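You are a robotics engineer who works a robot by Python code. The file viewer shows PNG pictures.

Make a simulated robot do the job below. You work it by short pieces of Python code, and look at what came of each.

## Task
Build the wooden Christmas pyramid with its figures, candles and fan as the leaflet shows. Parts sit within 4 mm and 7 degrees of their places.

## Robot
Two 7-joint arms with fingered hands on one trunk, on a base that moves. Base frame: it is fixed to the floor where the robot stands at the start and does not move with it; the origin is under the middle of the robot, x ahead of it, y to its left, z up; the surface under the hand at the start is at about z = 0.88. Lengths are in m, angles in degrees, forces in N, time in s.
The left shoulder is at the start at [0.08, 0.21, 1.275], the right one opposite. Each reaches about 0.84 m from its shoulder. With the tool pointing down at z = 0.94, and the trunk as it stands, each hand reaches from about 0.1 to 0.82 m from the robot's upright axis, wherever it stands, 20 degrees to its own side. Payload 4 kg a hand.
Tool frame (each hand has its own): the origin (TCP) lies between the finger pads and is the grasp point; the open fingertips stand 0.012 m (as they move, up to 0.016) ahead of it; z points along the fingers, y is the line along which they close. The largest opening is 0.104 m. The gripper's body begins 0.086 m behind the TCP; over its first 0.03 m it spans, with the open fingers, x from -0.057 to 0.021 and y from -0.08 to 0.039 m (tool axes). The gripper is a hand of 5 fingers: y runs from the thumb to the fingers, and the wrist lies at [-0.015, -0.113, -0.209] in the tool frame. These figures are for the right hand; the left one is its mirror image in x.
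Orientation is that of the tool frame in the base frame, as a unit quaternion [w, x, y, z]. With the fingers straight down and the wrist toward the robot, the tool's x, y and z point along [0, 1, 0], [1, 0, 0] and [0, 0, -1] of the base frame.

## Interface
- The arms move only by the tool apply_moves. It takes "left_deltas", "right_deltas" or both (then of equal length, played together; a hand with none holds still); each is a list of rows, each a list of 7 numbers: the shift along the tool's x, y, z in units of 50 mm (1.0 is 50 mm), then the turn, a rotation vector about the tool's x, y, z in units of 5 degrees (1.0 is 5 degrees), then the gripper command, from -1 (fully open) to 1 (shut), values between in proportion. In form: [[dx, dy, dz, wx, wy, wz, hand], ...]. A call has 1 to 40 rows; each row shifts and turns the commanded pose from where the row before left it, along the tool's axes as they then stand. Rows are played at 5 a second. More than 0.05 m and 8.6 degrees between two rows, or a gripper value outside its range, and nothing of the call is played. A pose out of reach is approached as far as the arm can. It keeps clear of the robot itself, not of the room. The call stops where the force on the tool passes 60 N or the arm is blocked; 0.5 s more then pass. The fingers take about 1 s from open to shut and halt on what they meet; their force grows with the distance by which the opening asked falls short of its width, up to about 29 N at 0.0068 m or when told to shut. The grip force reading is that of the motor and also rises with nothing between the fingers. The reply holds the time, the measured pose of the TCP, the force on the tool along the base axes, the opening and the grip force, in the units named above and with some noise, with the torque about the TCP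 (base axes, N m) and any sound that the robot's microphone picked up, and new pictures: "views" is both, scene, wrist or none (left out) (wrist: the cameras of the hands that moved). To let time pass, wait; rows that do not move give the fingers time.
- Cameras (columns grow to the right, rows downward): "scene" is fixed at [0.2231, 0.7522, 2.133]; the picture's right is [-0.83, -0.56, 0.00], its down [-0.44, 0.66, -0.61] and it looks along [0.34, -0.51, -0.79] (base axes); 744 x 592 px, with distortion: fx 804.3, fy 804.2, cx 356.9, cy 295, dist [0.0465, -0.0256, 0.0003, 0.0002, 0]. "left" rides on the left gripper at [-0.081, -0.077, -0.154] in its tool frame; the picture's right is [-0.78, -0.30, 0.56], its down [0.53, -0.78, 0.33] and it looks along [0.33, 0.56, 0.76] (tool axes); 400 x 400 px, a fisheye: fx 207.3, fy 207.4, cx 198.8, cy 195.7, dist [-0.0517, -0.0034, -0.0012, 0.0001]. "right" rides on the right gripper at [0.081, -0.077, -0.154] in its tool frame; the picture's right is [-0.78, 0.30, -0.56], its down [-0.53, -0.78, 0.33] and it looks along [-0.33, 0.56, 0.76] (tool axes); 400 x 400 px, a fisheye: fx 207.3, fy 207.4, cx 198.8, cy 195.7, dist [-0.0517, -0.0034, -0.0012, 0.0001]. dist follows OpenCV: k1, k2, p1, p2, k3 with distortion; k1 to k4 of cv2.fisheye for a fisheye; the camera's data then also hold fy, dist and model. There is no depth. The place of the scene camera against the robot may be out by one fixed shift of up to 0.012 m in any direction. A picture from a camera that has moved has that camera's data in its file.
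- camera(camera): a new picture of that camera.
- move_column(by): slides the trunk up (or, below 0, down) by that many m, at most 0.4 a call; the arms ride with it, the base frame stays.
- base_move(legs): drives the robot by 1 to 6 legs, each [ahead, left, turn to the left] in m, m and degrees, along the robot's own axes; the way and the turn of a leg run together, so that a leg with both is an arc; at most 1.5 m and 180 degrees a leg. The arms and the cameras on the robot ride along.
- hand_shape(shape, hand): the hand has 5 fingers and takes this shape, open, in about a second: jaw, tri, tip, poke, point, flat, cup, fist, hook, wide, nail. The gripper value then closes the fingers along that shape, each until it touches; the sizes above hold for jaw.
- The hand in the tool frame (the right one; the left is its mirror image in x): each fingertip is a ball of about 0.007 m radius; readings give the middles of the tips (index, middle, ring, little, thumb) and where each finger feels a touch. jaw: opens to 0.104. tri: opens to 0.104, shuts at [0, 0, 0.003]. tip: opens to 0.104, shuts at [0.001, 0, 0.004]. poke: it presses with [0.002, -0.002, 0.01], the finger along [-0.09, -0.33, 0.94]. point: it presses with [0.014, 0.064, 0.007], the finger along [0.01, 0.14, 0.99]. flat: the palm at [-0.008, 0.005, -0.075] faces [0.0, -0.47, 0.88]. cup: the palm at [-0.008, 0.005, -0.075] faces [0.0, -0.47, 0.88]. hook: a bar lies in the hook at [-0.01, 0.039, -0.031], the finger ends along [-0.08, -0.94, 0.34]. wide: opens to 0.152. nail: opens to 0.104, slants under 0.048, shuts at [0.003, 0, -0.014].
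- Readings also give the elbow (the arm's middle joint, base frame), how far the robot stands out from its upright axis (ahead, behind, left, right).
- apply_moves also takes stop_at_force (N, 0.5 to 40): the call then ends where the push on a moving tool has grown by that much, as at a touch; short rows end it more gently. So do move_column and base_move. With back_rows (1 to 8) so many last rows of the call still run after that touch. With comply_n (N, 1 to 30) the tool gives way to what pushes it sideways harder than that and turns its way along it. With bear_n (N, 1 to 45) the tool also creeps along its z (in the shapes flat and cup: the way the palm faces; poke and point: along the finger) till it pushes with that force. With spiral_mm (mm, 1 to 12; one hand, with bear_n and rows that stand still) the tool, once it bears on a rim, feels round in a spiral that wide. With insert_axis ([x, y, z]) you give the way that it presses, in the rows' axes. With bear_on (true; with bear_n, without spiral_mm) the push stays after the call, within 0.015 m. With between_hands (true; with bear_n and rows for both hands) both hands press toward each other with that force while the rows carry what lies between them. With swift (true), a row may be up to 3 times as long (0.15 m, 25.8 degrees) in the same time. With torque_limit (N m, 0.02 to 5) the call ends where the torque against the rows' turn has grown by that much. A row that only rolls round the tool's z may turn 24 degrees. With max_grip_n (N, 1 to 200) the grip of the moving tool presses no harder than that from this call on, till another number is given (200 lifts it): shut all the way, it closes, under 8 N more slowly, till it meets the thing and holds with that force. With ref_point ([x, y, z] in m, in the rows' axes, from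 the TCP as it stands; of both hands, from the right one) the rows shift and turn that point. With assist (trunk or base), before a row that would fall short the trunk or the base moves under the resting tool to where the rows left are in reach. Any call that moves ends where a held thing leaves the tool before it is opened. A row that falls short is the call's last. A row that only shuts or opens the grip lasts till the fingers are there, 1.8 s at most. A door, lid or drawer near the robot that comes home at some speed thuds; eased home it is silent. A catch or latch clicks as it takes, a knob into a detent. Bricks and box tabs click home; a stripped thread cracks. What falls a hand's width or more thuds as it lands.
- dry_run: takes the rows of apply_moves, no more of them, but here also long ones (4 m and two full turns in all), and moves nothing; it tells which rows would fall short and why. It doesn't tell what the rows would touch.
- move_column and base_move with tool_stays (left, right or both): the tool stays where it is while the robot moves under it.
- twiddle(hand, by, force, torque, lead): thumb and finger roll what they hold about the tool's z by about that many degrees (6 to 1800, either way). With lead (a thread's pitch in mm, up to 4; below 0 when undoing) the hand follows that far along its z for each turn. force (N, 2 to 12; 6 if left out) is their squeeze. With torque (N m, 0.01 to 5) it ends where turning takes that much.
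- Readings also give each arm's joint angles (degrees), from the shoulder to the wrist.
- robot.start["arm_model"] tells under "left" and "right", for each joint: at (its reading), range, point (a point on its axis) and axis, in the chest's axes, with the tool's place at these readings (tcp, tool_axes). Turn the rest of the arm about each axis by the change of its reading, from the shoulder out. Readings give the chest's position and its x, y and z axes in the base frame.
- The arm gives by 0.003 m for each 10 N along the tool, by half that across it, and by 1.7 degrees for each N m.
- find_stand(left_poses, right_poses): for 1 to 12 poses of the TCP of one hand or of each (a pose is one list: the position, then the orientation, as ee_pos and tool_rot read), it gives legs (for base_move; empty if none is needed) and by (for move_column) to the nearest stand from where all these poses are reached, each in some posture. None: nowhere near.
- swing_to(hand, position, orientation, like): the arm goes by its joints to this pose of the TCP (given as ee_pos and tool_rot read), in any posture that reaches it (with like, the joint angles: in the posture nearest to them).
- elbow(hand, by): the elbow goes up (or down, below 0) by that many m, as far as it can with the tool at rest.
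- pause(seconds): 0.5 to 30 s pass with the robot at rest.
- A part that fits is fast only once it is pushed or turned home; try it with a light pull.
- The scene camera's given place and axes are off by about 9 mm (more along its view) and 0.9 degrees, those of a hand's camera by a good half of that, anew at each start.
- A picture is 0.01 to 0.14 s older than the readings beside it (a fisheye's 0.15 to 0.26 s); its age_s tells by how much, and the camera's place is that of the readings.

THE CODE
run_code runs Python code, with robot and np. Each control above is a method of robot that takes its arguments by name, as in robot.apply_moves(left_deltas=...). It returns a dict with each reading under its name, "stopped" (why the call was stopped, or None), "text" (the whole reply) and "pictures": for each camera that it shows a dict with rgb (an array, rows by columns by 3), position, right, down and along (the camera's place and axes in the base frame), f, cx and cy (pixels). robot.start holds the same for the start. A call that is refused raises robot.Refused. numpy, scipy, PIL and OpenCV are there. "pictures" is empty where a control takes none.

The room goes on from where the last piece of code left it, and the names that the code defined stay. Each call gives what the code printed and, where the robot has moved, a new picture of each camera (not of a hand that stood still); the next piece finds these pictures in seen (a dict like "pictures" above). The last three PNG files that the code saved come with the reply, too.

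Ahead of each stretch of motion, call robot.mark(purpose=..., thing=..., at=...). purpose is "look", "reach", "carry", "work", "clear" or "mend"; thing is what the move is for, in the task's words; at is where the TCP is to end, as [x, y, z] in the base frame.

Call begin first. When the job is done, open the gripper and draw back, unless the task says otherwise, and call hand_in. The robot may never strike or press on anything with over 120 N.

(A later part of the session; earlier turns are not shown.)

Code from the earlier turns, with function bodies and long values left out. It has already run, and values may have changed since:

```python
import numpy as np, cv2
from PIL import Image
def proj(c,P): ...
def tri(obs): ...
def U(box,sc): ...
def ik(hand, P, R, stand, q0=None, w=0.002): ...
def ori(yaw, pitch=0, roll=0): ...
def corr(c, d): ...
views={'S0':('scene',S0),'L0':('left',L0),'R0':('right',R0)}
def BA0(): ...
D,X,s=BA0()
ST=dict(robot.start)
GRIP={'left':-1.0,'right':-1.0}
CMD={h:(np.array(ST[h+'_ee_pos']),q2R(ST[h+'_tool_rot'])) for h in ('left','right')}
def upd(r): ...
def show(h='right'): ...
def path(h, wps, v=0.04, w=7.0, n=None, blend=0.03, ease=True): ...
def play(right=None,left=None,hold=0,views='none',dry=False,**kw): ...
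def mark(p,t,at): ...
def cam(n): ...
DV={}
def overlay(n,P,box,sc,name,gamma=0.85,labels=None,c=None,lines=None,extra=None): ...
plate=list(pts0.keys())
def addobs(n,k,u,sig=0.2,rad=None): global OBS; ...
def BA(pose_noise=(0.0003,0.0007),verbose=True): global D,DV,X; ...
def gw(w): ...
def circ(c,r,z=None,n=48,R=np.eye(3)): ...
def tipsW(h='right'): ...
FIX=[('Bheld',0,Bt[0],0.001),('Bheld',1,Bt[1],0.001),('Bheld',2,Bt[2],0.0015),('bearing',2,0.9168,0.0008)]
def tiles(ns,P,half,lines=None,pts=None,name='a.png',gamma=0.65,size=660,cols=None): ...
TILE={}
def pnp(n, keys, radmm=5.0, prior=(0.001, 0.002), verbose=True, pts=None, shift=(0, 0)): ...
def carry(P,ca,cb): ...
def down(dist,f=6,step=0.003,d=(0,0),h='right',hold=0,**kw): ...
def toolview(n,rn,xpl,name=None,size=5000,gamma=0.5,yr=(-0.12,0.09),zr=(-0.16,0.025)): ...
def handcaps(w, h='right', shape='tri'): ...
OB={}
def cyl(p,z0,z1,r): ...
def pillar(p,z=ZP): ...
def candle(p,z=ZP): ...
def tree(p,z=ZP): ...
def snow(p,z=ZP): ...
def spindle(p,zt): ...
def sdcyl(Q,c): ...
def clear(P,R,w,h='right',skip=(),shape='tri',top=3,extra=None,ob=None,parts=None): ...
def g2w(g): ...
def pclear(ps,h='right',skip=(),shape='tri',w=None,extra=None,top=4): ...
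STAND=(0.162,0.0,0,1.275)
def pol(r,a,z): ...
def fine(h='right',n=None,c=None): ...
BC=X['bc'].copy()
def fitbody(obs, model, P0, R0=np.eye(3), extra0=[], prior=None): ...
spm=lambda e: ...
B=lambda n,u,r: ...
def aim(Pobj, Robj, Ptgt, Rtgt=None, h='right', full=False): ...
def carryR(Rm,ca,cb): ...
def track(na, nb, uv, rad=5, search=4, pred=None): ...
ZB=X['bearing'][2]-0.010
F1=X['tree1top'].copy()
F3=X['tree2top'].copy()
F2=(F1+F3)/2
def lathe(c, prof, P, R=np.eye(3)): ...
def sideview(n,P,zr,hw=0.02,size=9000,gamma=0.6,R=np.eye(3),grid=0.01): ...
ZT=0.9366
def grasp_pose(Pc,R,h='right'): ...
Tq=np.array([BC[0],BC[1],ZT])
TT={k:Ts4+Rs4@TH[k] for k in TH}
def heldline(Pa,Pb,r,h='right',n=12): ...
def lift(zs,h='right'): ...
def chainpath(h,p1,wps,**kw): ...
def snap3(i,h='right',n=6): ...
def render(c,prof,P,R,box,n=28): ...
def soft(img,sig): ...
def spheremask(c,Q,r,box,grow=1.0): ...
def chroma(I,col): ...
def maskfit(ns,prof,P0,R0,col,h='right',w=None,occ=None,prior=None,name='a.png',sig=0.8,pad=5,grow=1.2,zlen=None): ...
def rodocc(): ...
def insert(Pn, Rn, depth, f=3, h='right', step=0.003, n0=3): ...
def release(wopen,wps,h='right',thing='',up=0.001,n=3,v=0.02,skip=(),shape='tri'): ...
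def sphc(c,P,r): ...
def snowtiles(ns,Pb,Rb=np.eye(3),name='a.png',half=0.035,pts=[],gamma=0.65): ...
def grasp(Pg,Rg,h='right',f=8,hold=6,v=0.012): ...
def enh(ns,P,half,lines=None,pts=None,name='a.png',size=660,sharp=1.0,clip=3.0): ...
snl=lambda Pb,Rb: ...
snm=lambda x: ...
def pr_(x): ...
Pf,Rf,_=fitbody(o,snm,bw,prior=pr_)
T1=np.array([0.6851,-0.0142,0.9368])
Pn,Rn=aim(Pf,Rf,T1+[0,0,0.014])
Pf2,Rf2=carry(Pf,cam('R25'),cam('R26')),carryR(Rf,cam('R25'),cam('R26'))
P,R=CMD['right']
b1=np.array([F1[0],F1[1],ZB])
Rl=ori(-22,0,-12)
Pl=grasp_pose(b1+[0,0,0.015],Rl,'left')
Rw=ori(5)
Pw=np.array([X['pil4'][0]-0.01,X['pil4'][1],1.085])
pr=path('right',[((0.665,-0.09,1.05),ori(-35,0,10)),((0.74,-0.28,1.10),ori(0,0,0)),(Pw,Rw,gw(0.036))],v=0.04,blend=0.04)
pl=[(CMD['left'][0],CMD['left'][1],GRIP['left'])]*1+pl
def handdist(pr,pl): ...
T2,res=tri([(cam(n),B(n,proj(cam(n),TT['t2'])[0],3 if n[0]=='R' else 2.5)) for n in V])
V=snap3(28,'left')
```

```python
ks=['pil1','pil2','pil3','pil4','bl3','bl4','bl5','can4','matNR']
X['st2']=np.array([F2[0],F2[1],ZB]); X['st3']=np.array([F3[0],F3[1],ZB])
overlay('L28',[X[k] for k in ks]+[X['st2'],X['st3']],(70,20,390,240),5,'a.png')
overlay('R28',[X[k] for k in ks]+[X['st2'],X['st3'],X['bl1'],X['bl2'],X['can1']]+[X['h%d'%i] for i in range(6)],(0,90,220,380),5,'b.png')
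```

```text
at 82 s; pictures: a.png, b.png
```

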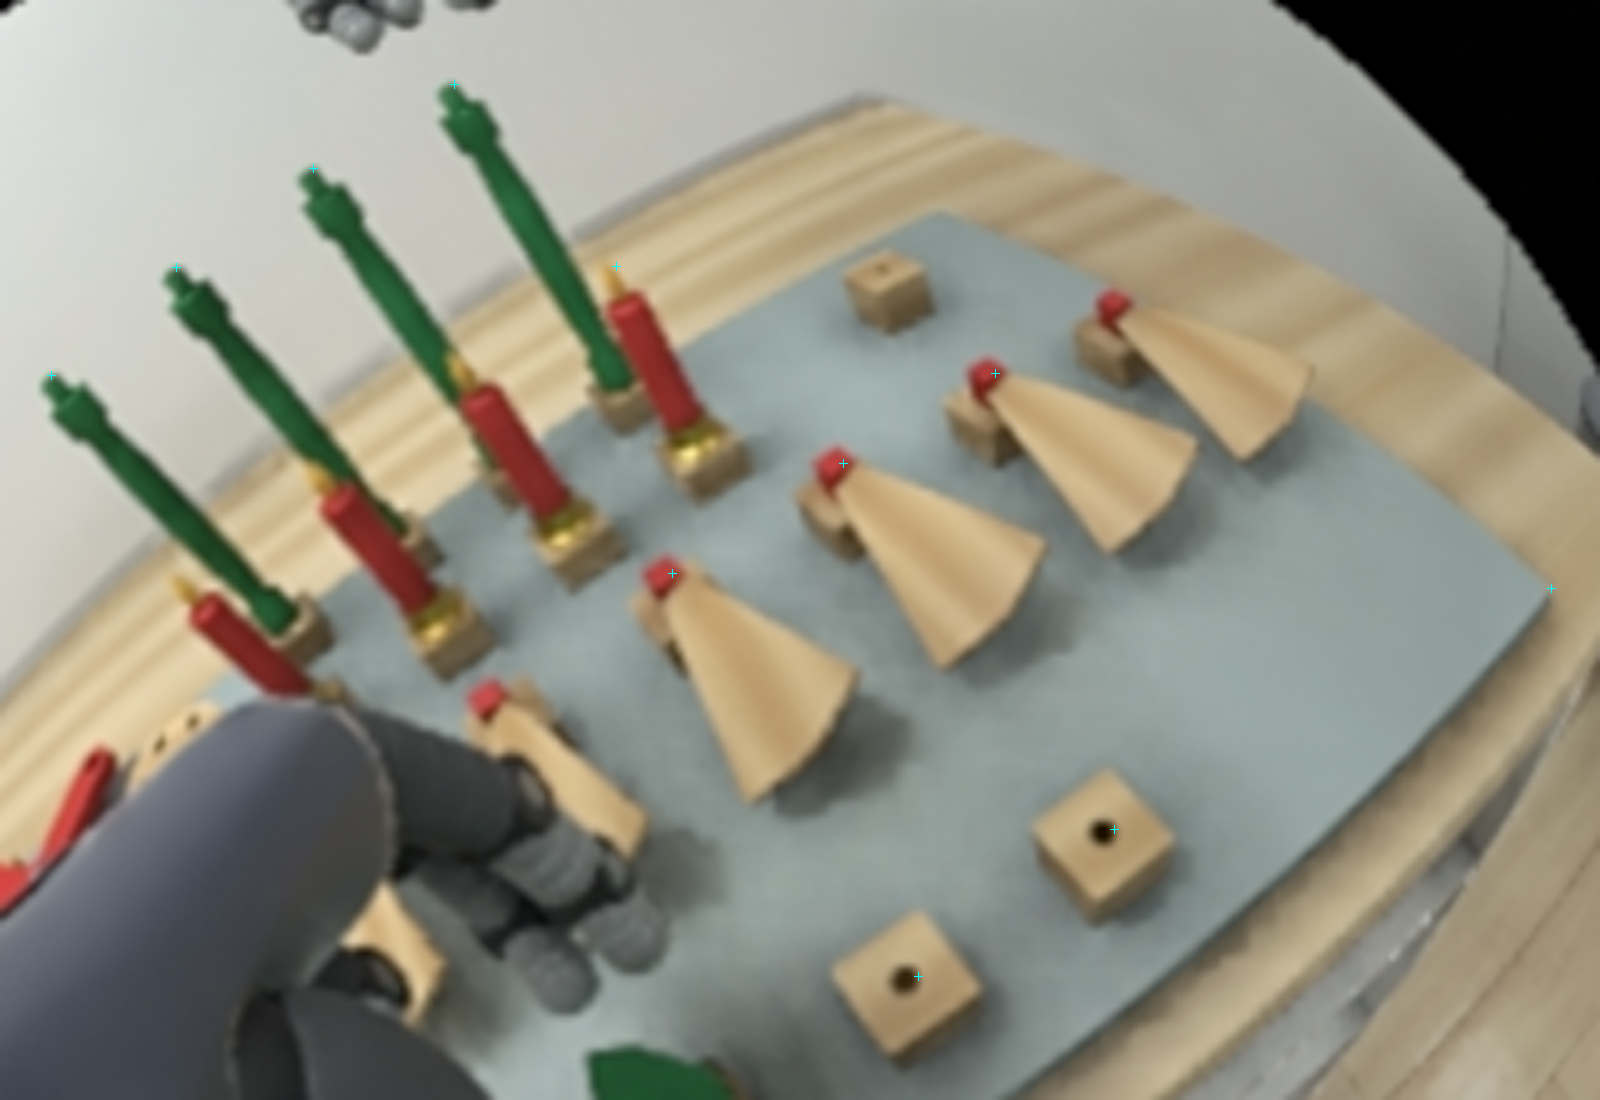

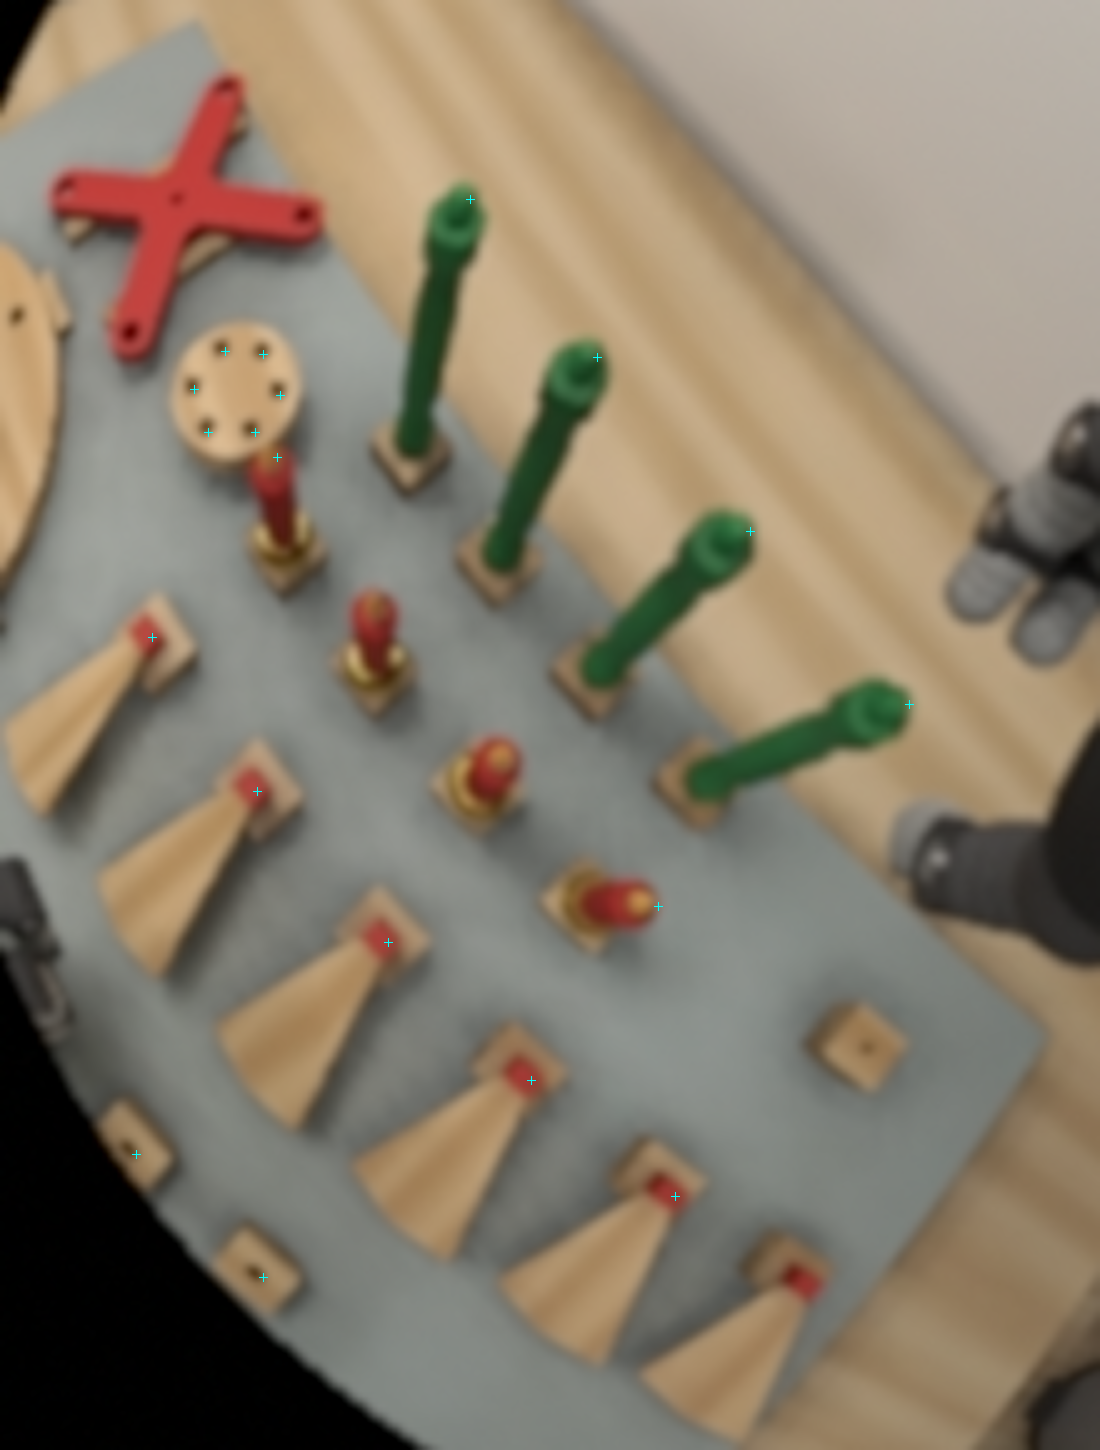

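```python
a_=U((70,20),5); b_=U((0,90),5); c_=U((0,80),7); d_=U((0,190),7)
addobs('L28','st2',a_(904,979),0.15,3.6); addobs('L28','st3',a_(1102,832),0.15,3.4); addobs('L28','tree1top',TILE['L28'](292,346),0.6)
for k in ('st2','st3'): p=proj(cam('S27'),X[k])[0]
addobs('S28','st2',proj(cam('S28'),X['st2'])[0],0.2,2.4) if False else None
addobs('S27','st3',proj(cam('S27'),X['st3'])[0],0.2,2.4) if False else None
addobs('S22','st3',proj(cam('S22'),X['st3'])[0],0.2,2.4)
addobs('R28','st2',b_(127,1148),0.4); addobs('R28','st3',b_(254,1272),0.4)
for k,uu in zip(('pil1','pil2','pil3','pil4'),((53,379),(175,272),(311,173),(450,88))): addobs('L28',k,a_(*uu),0.5)
for k,uu in zip(('pil1','pil2','pil3','pil4'),((464,196),(591,354),(740,528),(897,704))): addobs('R28',k,b_(*uu),0.5)
for k,uu in zip(('pil1','pil2','pil3','pil4'),((226,63),(342,80),(511,112),(752,174))): addobs('R11',k,c_(*uu),0.5)
for k,uu in zip(('bl2','bl3','bl4','bl5'),((487,694),(662,573),(834,463),(986,372))): addobs('L28',k,a_(*uu),0.4)
for k,uu in zip(('bl1','bl2','bl3','bl4','bl5'),((144,635),(249,787),(380,940),(525,1078),(669,1194))): addobs('R28',k,b_(*uu),0.4)
for k,uu in zip(('bl1','bl2','bl3','bl4','bl5'),((63,104),(178,234),(345,391),(581,582),(894,782))): addobs('R11',k,d_(*uu),0.4)
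addobs('L28','matNR',a_(1551,592),0.5)
for i in range(6): p=proj(cam('R28'),X['h%d'%i])[0]; addobs('R28','h%d'%i,p-[0.5,0.7],0.2,2.4)
for n in ('S22','S18','S13'): DV.pop(n,None)
FIX=FIX+[('st2',2,ZB,0.0005),('st3',2,ZB,0.0005)]
DVkeep=dict(DV); BA(pose_noise=(0.0006,0.001))
for k in X: print(k,X[k].round(4),end='; ')
b1n=np.array([X['tree1top'][0],X['tree1top'][1],ZB]); print(b1n-b1)
tiles(['L28','R18'],b1+[0,0,0.025],0.05,lines=[circ(b1n+[0,0,0.008],0.011)],pts=[b1n+[0,0,0.052]]+list(tipsW('left')[[0,1,4]]),size=800)
P,R=CMD['left']; c=cam('L28'); c0=corr(views['L28'][1],D[1]); print('tree in nominal tool frame',R.T@(carry(b1n,c,c0)+[0,0,0.015]-P), 'planned',R.T@(b1+[0,0,0.015]-P))
```

```text
L0 31 rms px 0.08 dv [ 0.2  0.1  0.2 -0.2  0.4  0.4]
L1 4 rms px 0.06 dv [-0.   0.1  0.1 -0.2 -0.   0. ]
L2 12 rms px 0.09 dv [-0.4 -0.2  0.6 -0.2 -0.3  0.2]
L28 12 rms px 0.02 dv [ 0.4 -0.1 -0.5  0.2  0.  -0.4]
L6 7 rms px 0.14 dv [-0.1  0.1 -0.2  0.3  0.1 -0.3]
R0 28 rms px 0.14 dv [-0.3 -0.3 -0.4  0.5 -0.8  0.3]
R1 7 rms px 0.16 dv [ 0.6  0.9  0.3 -1.4  0.9  0.3]
R10 5 rms px 0.07 dv [-0.7 -0.1 -0.3  0.3 -0.3  0. ]
R11 12 rms px 0.03 dv [-0.1 -0.2  0.3  0.2 -0.2 -0.3]
R2 24 rms px 0.15 dv [ 0.3 -0.1  2.   0.2  0.4  0.2]
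R28 17 rms px 0.1 dv [ 0.8  0.4  0.3 -0.2  0.3 -1. ]
R3 16 rms px 0.09 dv [ 0.1 -0.3 -0.5  0.1 -0.1  0.4]
R4 15 rms px 0.11 dv [-0.4  0.5 -1.1 -0.1 -0.3  0. ]
R6 6 rms px 0.15 dv [-0.1 -0.5  0.   0.2  0.   0.2]
S0 16 rms px  dv 
S1 22 rms px 0.08 dv 
S22 1 rms px 0.18 dv 
S6 7 rms px 0.19 dv 
cost 84.88437054043449 630
D [[ -2.7   2.8   4.6   6.7 -14.3  11.5]
 [  3.5  -1.8   3.3  -3.6   4.2  -3.8]
 [  2.5   2.   -4.    2.9  -2.5   6. ]]
sd [[3.1 3.  2.6 2.  2.1 1.4]
 [0.9 0.9 1.  1.9 1.9 1.4]
 [0.7 0.6 0.7 1.4 1.2 1.2]]
bc sd [0.6475 0.6321 0.6455]
bc [0.7016 0.0064 0.9062]; bearing [ 0.6041 -0.1152  0.9161]; bl1 [ 0.7318 -0.149   0.9181]; bl2 [ 0.7187 -0.2072  0.9182]; bl3 [ 0.7058 -0.2654  0.9182]; bl4 [ 0.6924 -0.3239  0.9181]; bl5 [ 0.6789 -0.3823  0.9181]; c_far [ 0.7737 -0.0098  0.9062]; c_left [0.7182 0.0787 0.9062]; c_near [0.6295 0.0226 0.9062]; c_right [ 0.6849 -0.0656  0.9062]; can1 [ 0.7903 -0.1682  0.98  ]; can4 [ 0.7564 -0.3201  0.9791]; cross [ 0.8558 -0.0305  0.9059]; hub [ 0.8113 -0.1149  0.9228]; matFL [0.9325 0.0716 0.887 ]; matNL [0.6321 0.1377 0.887 ]; p_fl [0.7521 0.0386 0.9062]; p_fr [ 0.734  -0.0443  0.9062]; p_nl [0.6694 0.0572 0.9062]; p_nr [ 0.6505 -0.0256  0.9062]; pil1 [ 0.8487 -0.1808  1.0451]; pil2 [ 0.8372 -0.2314  1.0452]; pil3 [ 0.826  -0.2821  1.0452]; pil4 [ 0.814  -0.3325  1.0452]; rodbot [ 0.7572 -0.4261  0.9334]; rodtop [ 0.7591 -0.4266  1.0918]; snowhat [ 0.5791 -0.2206  0.9457]; tree1top [ 0.5918 -0.1684  0.9571]; h0 [ 0.8242 -0.1323  0.9201]; h1 [ 0.8081 -0.1346  0.9202]; h2 [ 0.7969 -0.1206  0.9201]; h3 [ 0.8039 -0.105   0.9201]; h4 [ 0.8217 -0.1037  0.9202]; h5 [ 0.8307 -0.1164  0.9201]; matNR [ 0.4998 -0.4458  0.887 ]; t0 [ 0.7845 -0.432   0.9328]; t1 [ 0.74   -0.4458  0.9329]; t2 [ 0.7504 -0.4003  0.9327]; tree2top [ 0.5675 -0.2759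  0.9571]; Bheld [0.6997 0.0096 0.9405]; st2 [ 0.5793 -0.2214  0.9065]; st3 [ 0.5672 -0.2751  0.9067]; [0.0003 0.0009 0.    ]
tree in nominal tool frame [0.0048 0.0011 0.0228] planned [0.0033 0.0009 0.0229]
at 82 s; pictures: a.png
```

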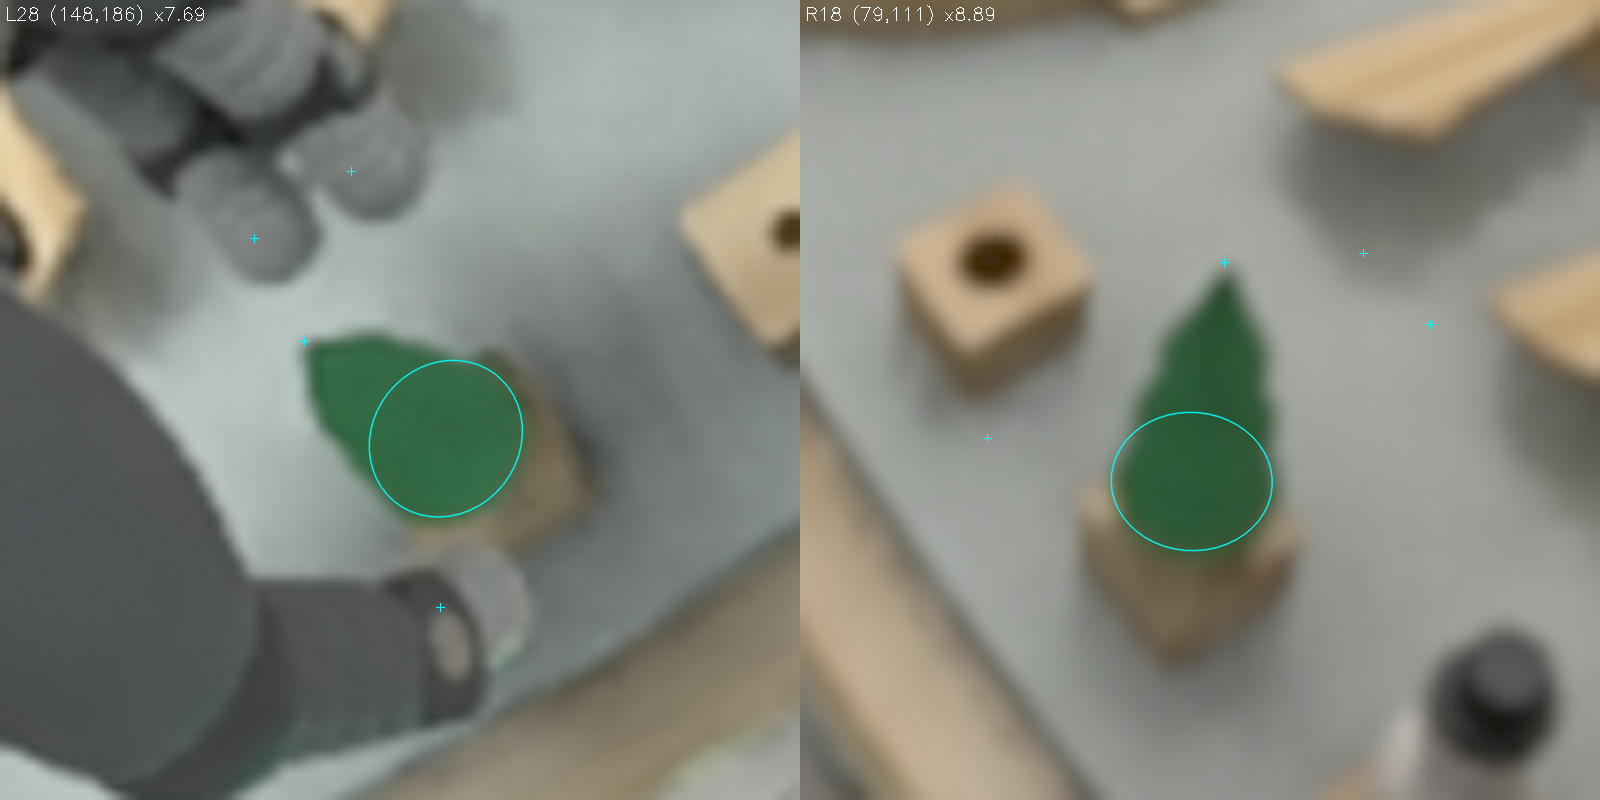

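```python
dPL=X['bc']-BC; PL={k:X[k].copy() for k in plate}; BC=X['bc'].copy(); ZP=BC[2]; T2=T2+dPL; T1=T1+dPL; ZT=ZT+dPL[2]
b1=b1+[0.0005,0.0021,0]; Pl=grasp_pose(b1+[0,0,0.015],Rl,'left')
grasp(Pl,Rl,'left')
V=snap3(29,'left',n=4); P,R=CMD['left']
b1f=carry(b1n,cam('L28'),corr(views['L28'][1],D[1]))
tiles(['L29'],b1+[0,0,0.025],0.05,lines=[circ(b1f+[0,0,0.008],0.011)],pts=[b1f+[0,0,0.052]]+list(tipsW('left')[[0,1,4]]),size=800)
bt=R.T@(b1f-P); held=heldline(b1-[0,0,0.012],b1+[0,0,0.05],[0.003,0.011,0.009,0.006,0.002],'left')
Rp=ori(17,0,-12); hov=T2+[0,0,0.022]-Rp@bt
ps=chainpath('left',lift((0.002,0.007,0.016),'left'),[(P+[0,0.004,0.06],R),((0.60,-0.02,1.0),ori(-5,0,-12)),((0.645,0.07,1.0),ori(12,0,-12)),(hov+[-0.006,0.02,0.02],Rp),(hov,Rp)],v=0.035,blend=0.03)
print(len(ps),pclear(ps,'left',skip=('tree1',),w=0.018,extra=held,top=6),play(left=ps,dry=True)[:100], clear(hov-[0,0,0.022],Rp,0.036,'left',skip=('tree1',)))
```

```text
t 85.7 left P [ 0.5906 -0.1675  0.9252] err mm [ 0.  -2.2  0.4] rot err [-0.02  0.19  0.35] F [0.0, 0.0, -0.3] T [0.01, -0.02, -0.03] w 0.0169 gf 8.1 stopped None
[[-0.009, 0.0146, 0.0039], [0.0094, 0.0161, 0.0038], [0.024, -0.0048, -0.0656], [0.0375, -0.0056, -0.0707], [0.0006, -0.0146, 0.0018]] [[-0.0068, 0.0095, 0.0033], [0.0071, 0.0106, 0.005], None, None, [-0.0009, -0.0103, 0.0028]]
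fine left [ 0.5906 -0.1674  0.9249] vs cmd mm [ 0.  -2.1  0.1] deg [0.05 0.06 0.32]
16 [(3.2, 'table', 'held', 0), (7.5, 'spindle', 'held', 15), (16.5, 'blade2', 'middle', 0), (18.9, 'treeA', 'index', 15), (24.8, 'snowA', 'thumb', 15), (27.0, 'blade1', 'ring', 0)] every row is in reach
left fingertips at the last pose, as now bent (base frame): [[0.709, 0.027, 0. [(6.3, 'spindle', 'middle'), (13.7, 'treeA', 'index'), (21.7, 'snowA', 'thumb')]
at 86 s; pictures: scene, left, a.png
```

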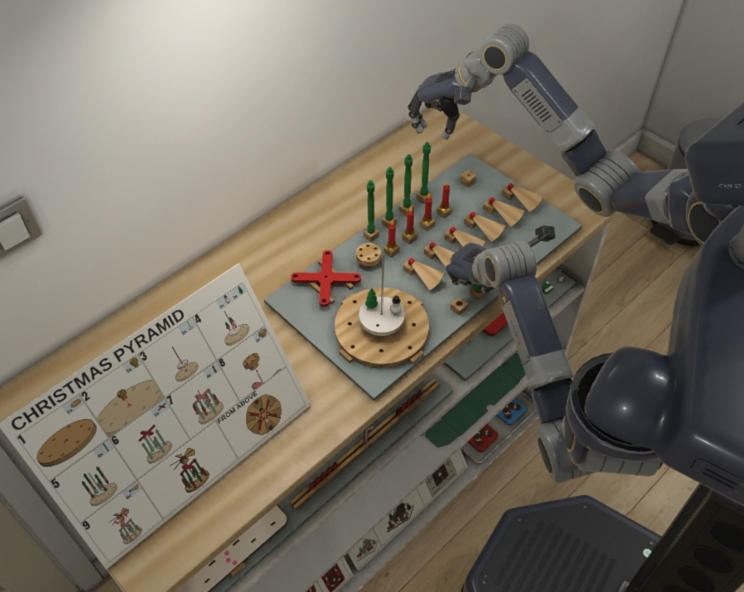

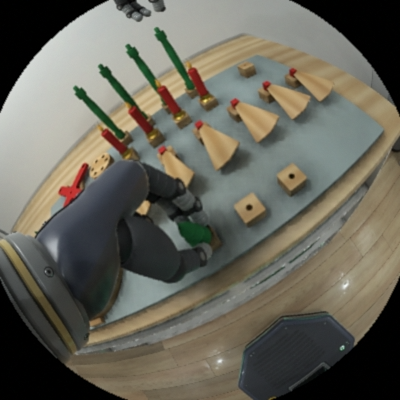

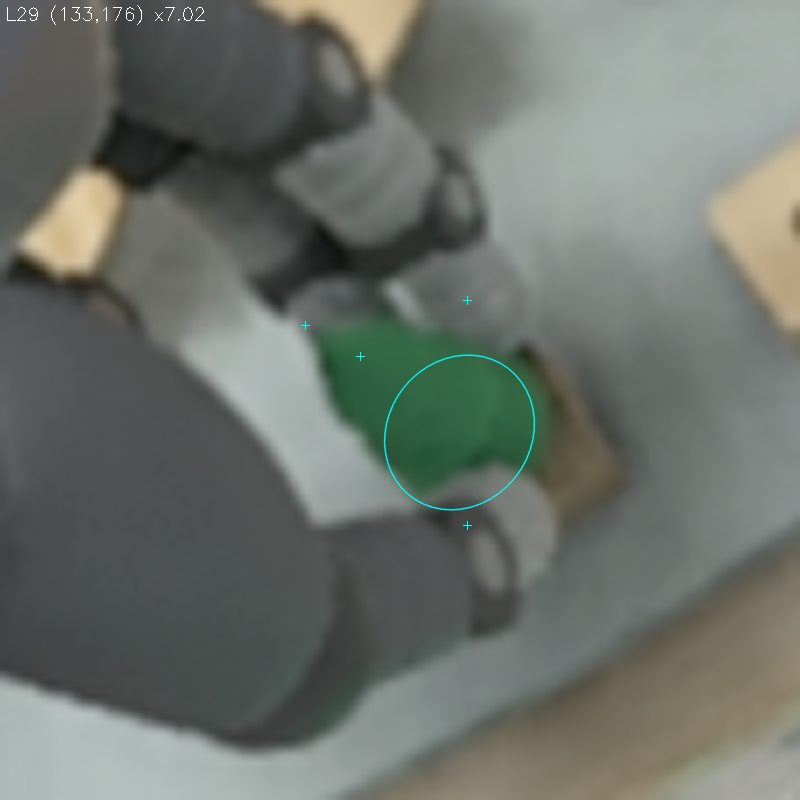

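```python
base_ob={'spindle':OB['spindle'],'treeA':OB['treeA'],'snowA':OB['snowA'],'treeB':tree(T2,ZT),'plate':OB['plate']}
for k in ('p_fl','p_fr','p_nr','p_nl'):
    ob=dict(base_ob); ob.update({j:pillar(PL[j]) for j in ('p_fl','p_fr','p_nr','p_nl') if j!=k}); out=[]
    for yaw in range(-45,106,15):
        R=ori(yaw); P=grasp_pose(PL[k]+[0,0,0.1225],R); c_=clear(P,R,0.034,ob=ob,top=1)[0]
        a=ik('right',P,R,STAND,ST['right_joint angles']); out.append('%d:%.0f%s/%s'%(yaw,c_[0],c_[1][:3],'%.0f'%a[3] if a[1]<0.002 else 'X'))
    print(k,out)
for k in ('pil4','pil1'):
    print(k,[(y,round(ik('right',X[k]+[0,0,-0.013],ori(y),STAND,ST['right_joint angles'])[3])) for y in (0,20,35,50,60,70)])
Image.fromarray(np.hstack([sideview(n,np.array([X['pil4'][0],X['pil4'][1],ZB]),(-0.02,0.15),hw=0.018,size=7000) for n in ('R11','R12','L28','L29','S1','R28')])).save('a.png')
Image.fromarray(np.hstack([sideview(n,np.array([X['can4'][0],X['can4'][1],ZB]),(-0.02,0.085),hw=0.018,size=9000) for n in ('R11','R12','L28','L29','S1')])).save('b.png')
```

```text
p_fl ['-45:4spi/35', '-30:9spi/41', '-15:16spi/29', '0:13spi/36', '15:4spi/42', '30:-1spi/47', '45:2spi/50', '60:10spi/49', '75:20spi/44', '90:29spi/37', '105:37spi/23']
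p_fr ['-45:2spi/40', '-30:10spi/24', '-15:20spi/30', '0:29spi/37', '15:36spi/43', '30:35spi/48', '45:31spi/49', '60:24spi/48', '75:17spi/43', '90:8spi/35', '105:4spi/27']
p_nr ['-45:31spi/28', '-30:24spi/28', '-15:17spi/25', '0:8spi/31', '15:4spi/38', '30:6spi/44', '45:0spi/47', '60:4spi/49', '75:6spi/46', '90:-3spi/41', '105:-6spi/34']
p_nl ['-45:1spi/31', '-30:4spi/20', '-15:6spi/24', '0:-2spi/30', '15:-6spi/37', '30:2spi/43', '45:5spi/48', '60:10spi/49', '75:17spi/47', '90:12spi/42', '105:4spi/35']
pil4 [(0, 49), (20, 49), (35, 44), (50, 33), (60, 21), (70, 0)]
pil1 [(0, 47), (20, 51), (35, 47), (50, 36), (60, 26), (70, 10)]
at 86 s; pictures: a.png, b.png
```

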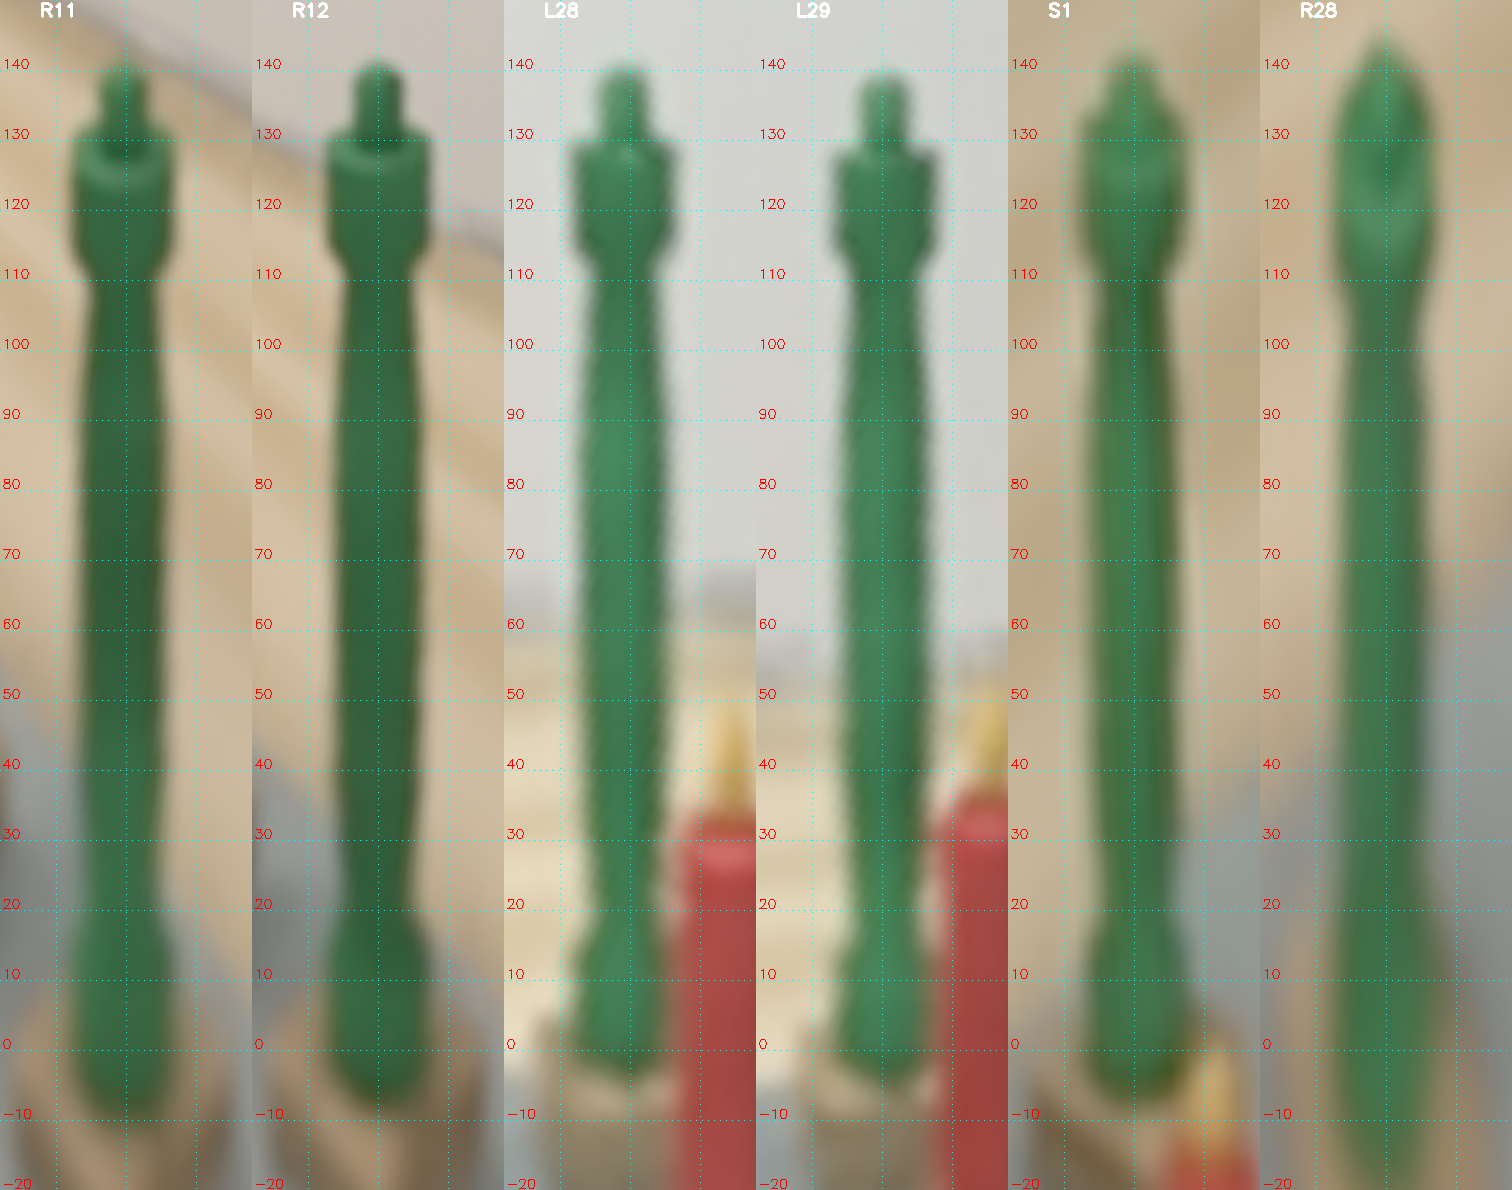

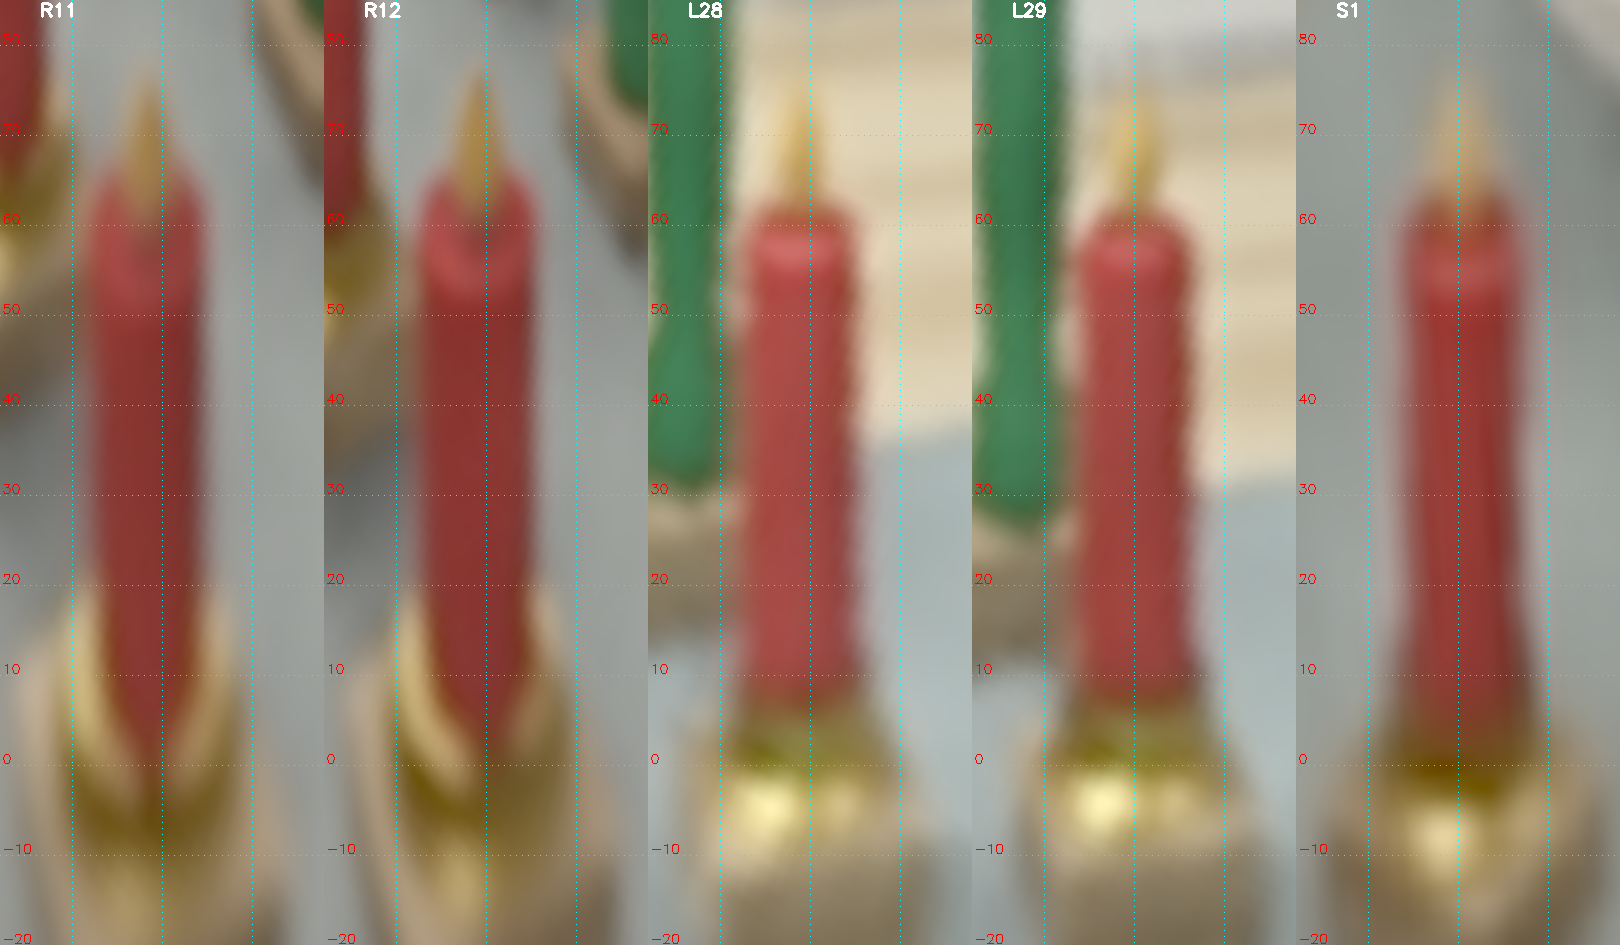

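```python
def pbase(i): return np.array([X['pil%d'%i][0],X['pil%d'%i][1],ZB])
for i in range(1,5): OB['pil%d'%i]=pillar(pbase(i))
R4_=ori(50); P4_=grasp_pose(pbase(4)+[0,0,0.1225],R4_)
pr=path('right',[(P4_+[0,0,0.035],R4_,gw(0.034))],n=len(ps))
print(pclear(pr),handdist(pr,ps),play(pr,ps,dry=True)[:60])
mark('carry','tree',hov-[0,0,0.022])
play(pr,ps,hold=4); show('left'); show('right'); print(ST['left_fingertips'],ST.get('left_touch'))
V=snap3(30,'left',n=8); fine('right','R30'); P,R=CMD['left']; bw=P+R@bt
tiles(V,bw+[0,0,0.0],0.1,pts=list(PL.values())+[T2],name='b.png')
enh(V,bw+[0,0,0.01],0.045,pts=[bw+[0,0,0.052],bw-[0,0,0.01],T2],lines=[circ(bw+[0,0,0.008],0.011)])
```

```text
[(18.2, 'pil4', 'index', 15), (23.5, 'pil3', 'index', 15), (67.5, 'pil2', 'index', 15), (88.2, 'can4', 'thumb', 14)] [218, 216, 210, 203, 193, 196, 209, 225, 245, 264, 278, 293, 299, 282, 270, 265] every row is in reach
left fingertips at the last pose, as n
t 89.8 left P [0.693  0.0354 0.9769] err mm [ 0.3  4.2 -0.6] rot err [ 0.12 -0.11 -0.31] F [0.4, 0.0, -0.7] T [-0.01, -0.02, -0.02] w 0.0169 gf 8.1 stopped None
t 89.8 right P [ 0.8141 -0.3352  1.0685] err mm [ 1.  -0.8  1. ] rot err [ 0.19  0.18 -0.24] F [0.8, -0.2, -0.8] T [0.03, 0.0, 0.0] w 0.0355 gf 0.0 stopped None
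[[-0.0077, 0.0142, 0.0049], [0.0084, 0.0153, 0.004], [0.0253, -0.004, -0.0662], [0.0375, -0.0056, -0.0707], [0.0006, -0.0146, 0.0018]] [[-0.0065, 0.0096, 0.0038], [0.0066, 0.0104, 0.0049], None, None, [-0.0007, -0.0099, 0.0034]]
fine left [0.6925 0.0351 0.9765] vs cmd mm [-0.1  4.  -1. ] deg [ 0.21 -0.09 -0.3 ]
fine right [ 0.8133 -0.3356  1.0684] vs cmd mm [ 0.1 -1.3  0.9] deg [ 0.16  0.12 -0.2 ]
at 90 s; pictures: scene, right, left, b.png, a.png
```

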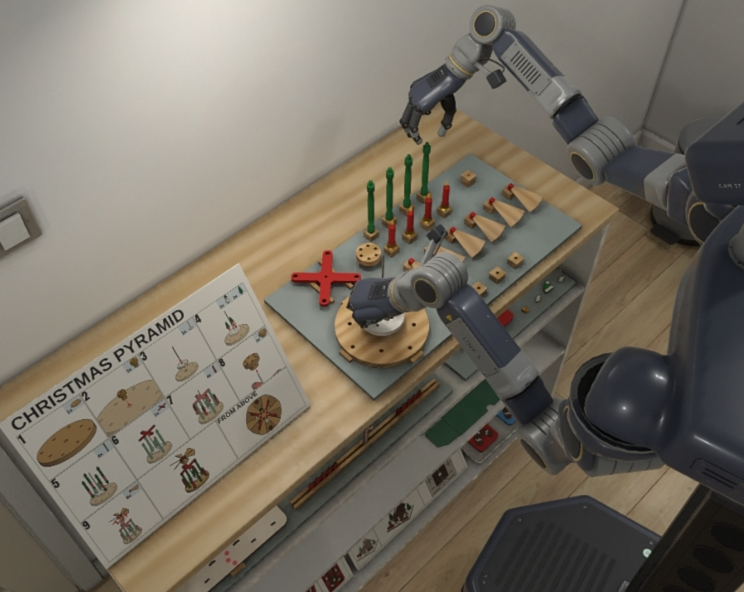

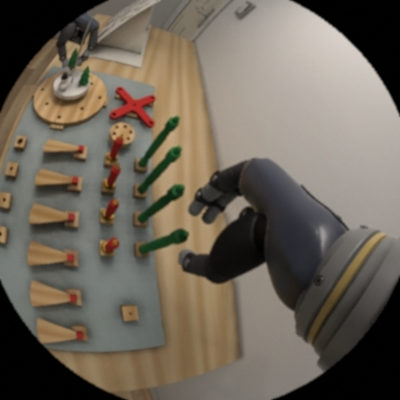

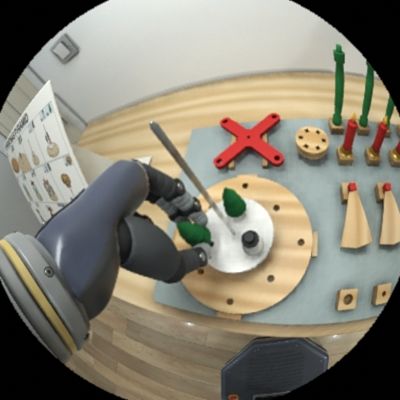

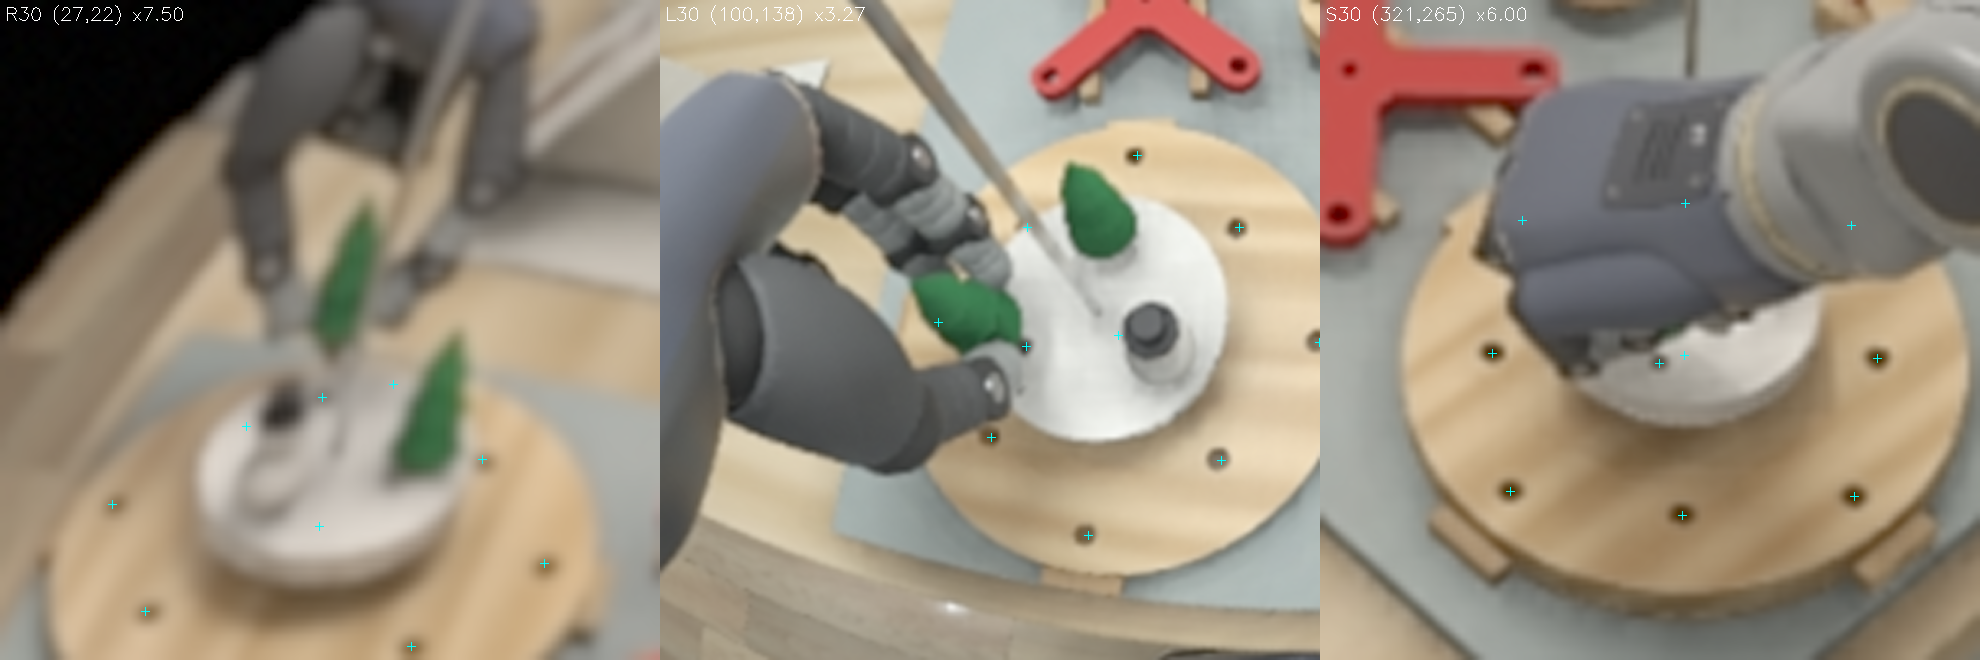

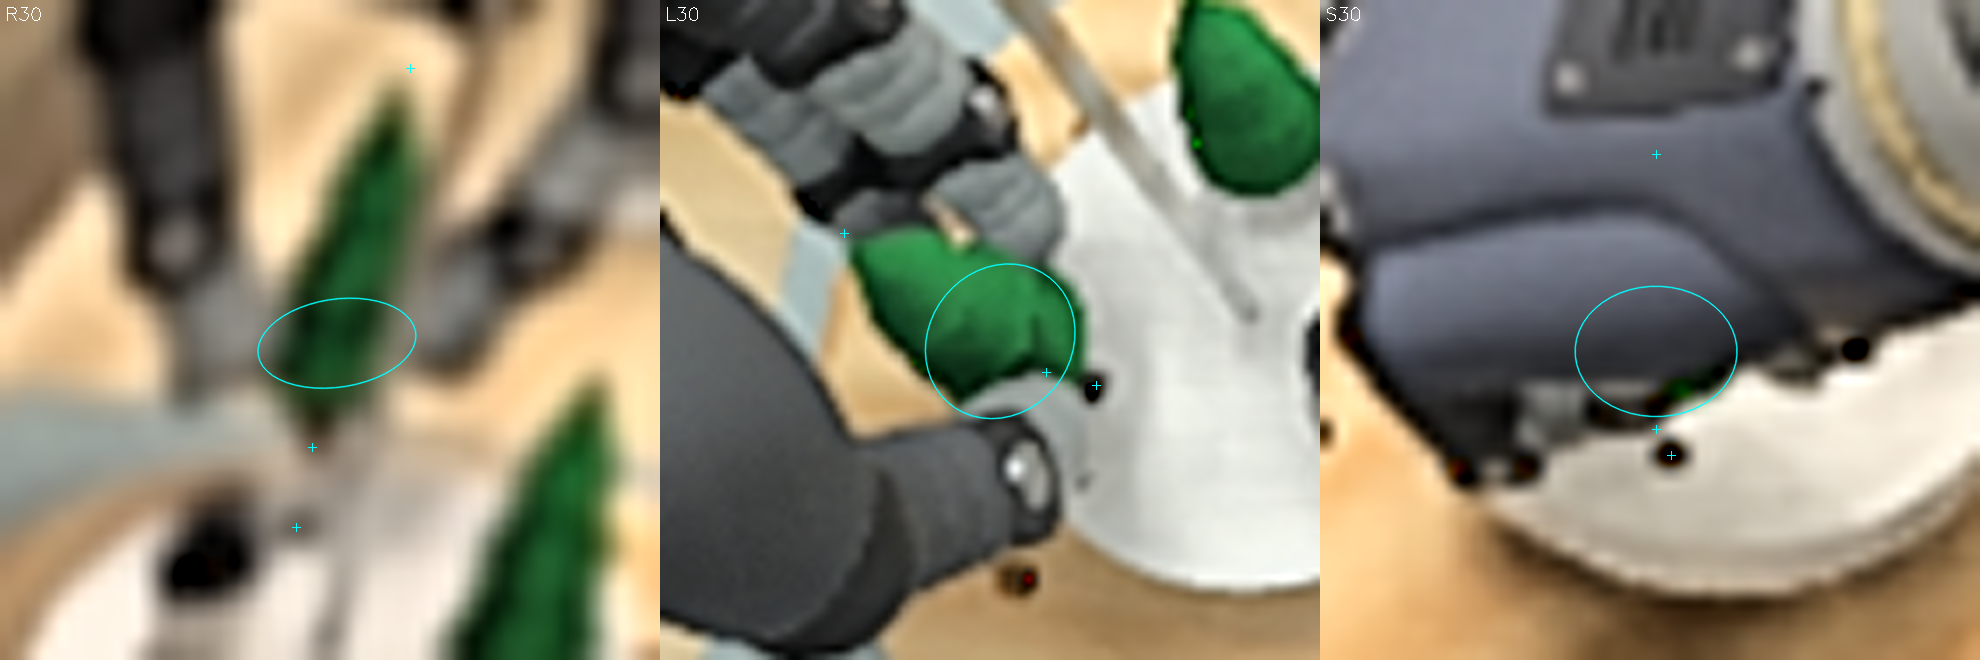

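```python
pnp('L30',['c_near','p_nr','p_fr','c_far','c_right'],radmm=4.5); pnp('R30',['c_near','p_nr','p_fr','c_far','c_right'])
TREEG2=[(0.0106,0.008),(0.0063,0.022),(0.0086,0.022),(0.0043,0.036),(0.0061,0.036),(0.0001,0.052)]
Pf,Rf=maskfit(['L30','R30'],TREEG2,bw,np.eye(3),'green',h='left',w=0.018,occ=[rodocc()],prior=lambda P_,R_:[(P_[2]-bw[2])/0.001])
T2b,res=tri([(cam(n),B(n,proj(cam(n),T2)[0],r_)) for n,r_ in (('S30',2.6),('R30',2.0),('L30',2.8))]); print(T2b,res,T2)
print((Pf-T2)*1000,(Pf-Rf[:,2]*0.01-T2)*1000)
enh(['R30','L30'],bw+[0,0,0.01],0.045,pts=[Pf-Rf[:,2]*0.01,T2],name='b.png')
```

```text
L30 pnp dv [ 0.9  0.3 -0.9  0.9  0.4 -0.7] res {'c_near': 0.12, 'p_nr': 0.28, 'p_fr': 0.21, 'c_far': 0.07, 'c_right': 0.3}
R30 pnp dv [ 0.4 -0.1 -0.9  2.2  0.2 -2.7] res {'c_near': 0.25, 'p_nr': 0.09, 'p_fr': 0.03, 'c_far': 0.11, 'c_right': 0.09}
maskfit shift mm [-0.14 -3.74 -0.32] tilt deg [-0.3   3.87] sd [0.27 0.25 0.54 0.77 0.69] cost 117.4
[0.6926 0.0311 0.9402] [array([1.8, 0.7]), array([ 1.8, -0.5]), array([-0.1,  0.7])] [0.6943 0.0317 0.9369]
[-0.2459  0.3122 20.6522] [-0.1942 -0.3629 10.6751]
at 90 s; pictures: a.png, b.png
```

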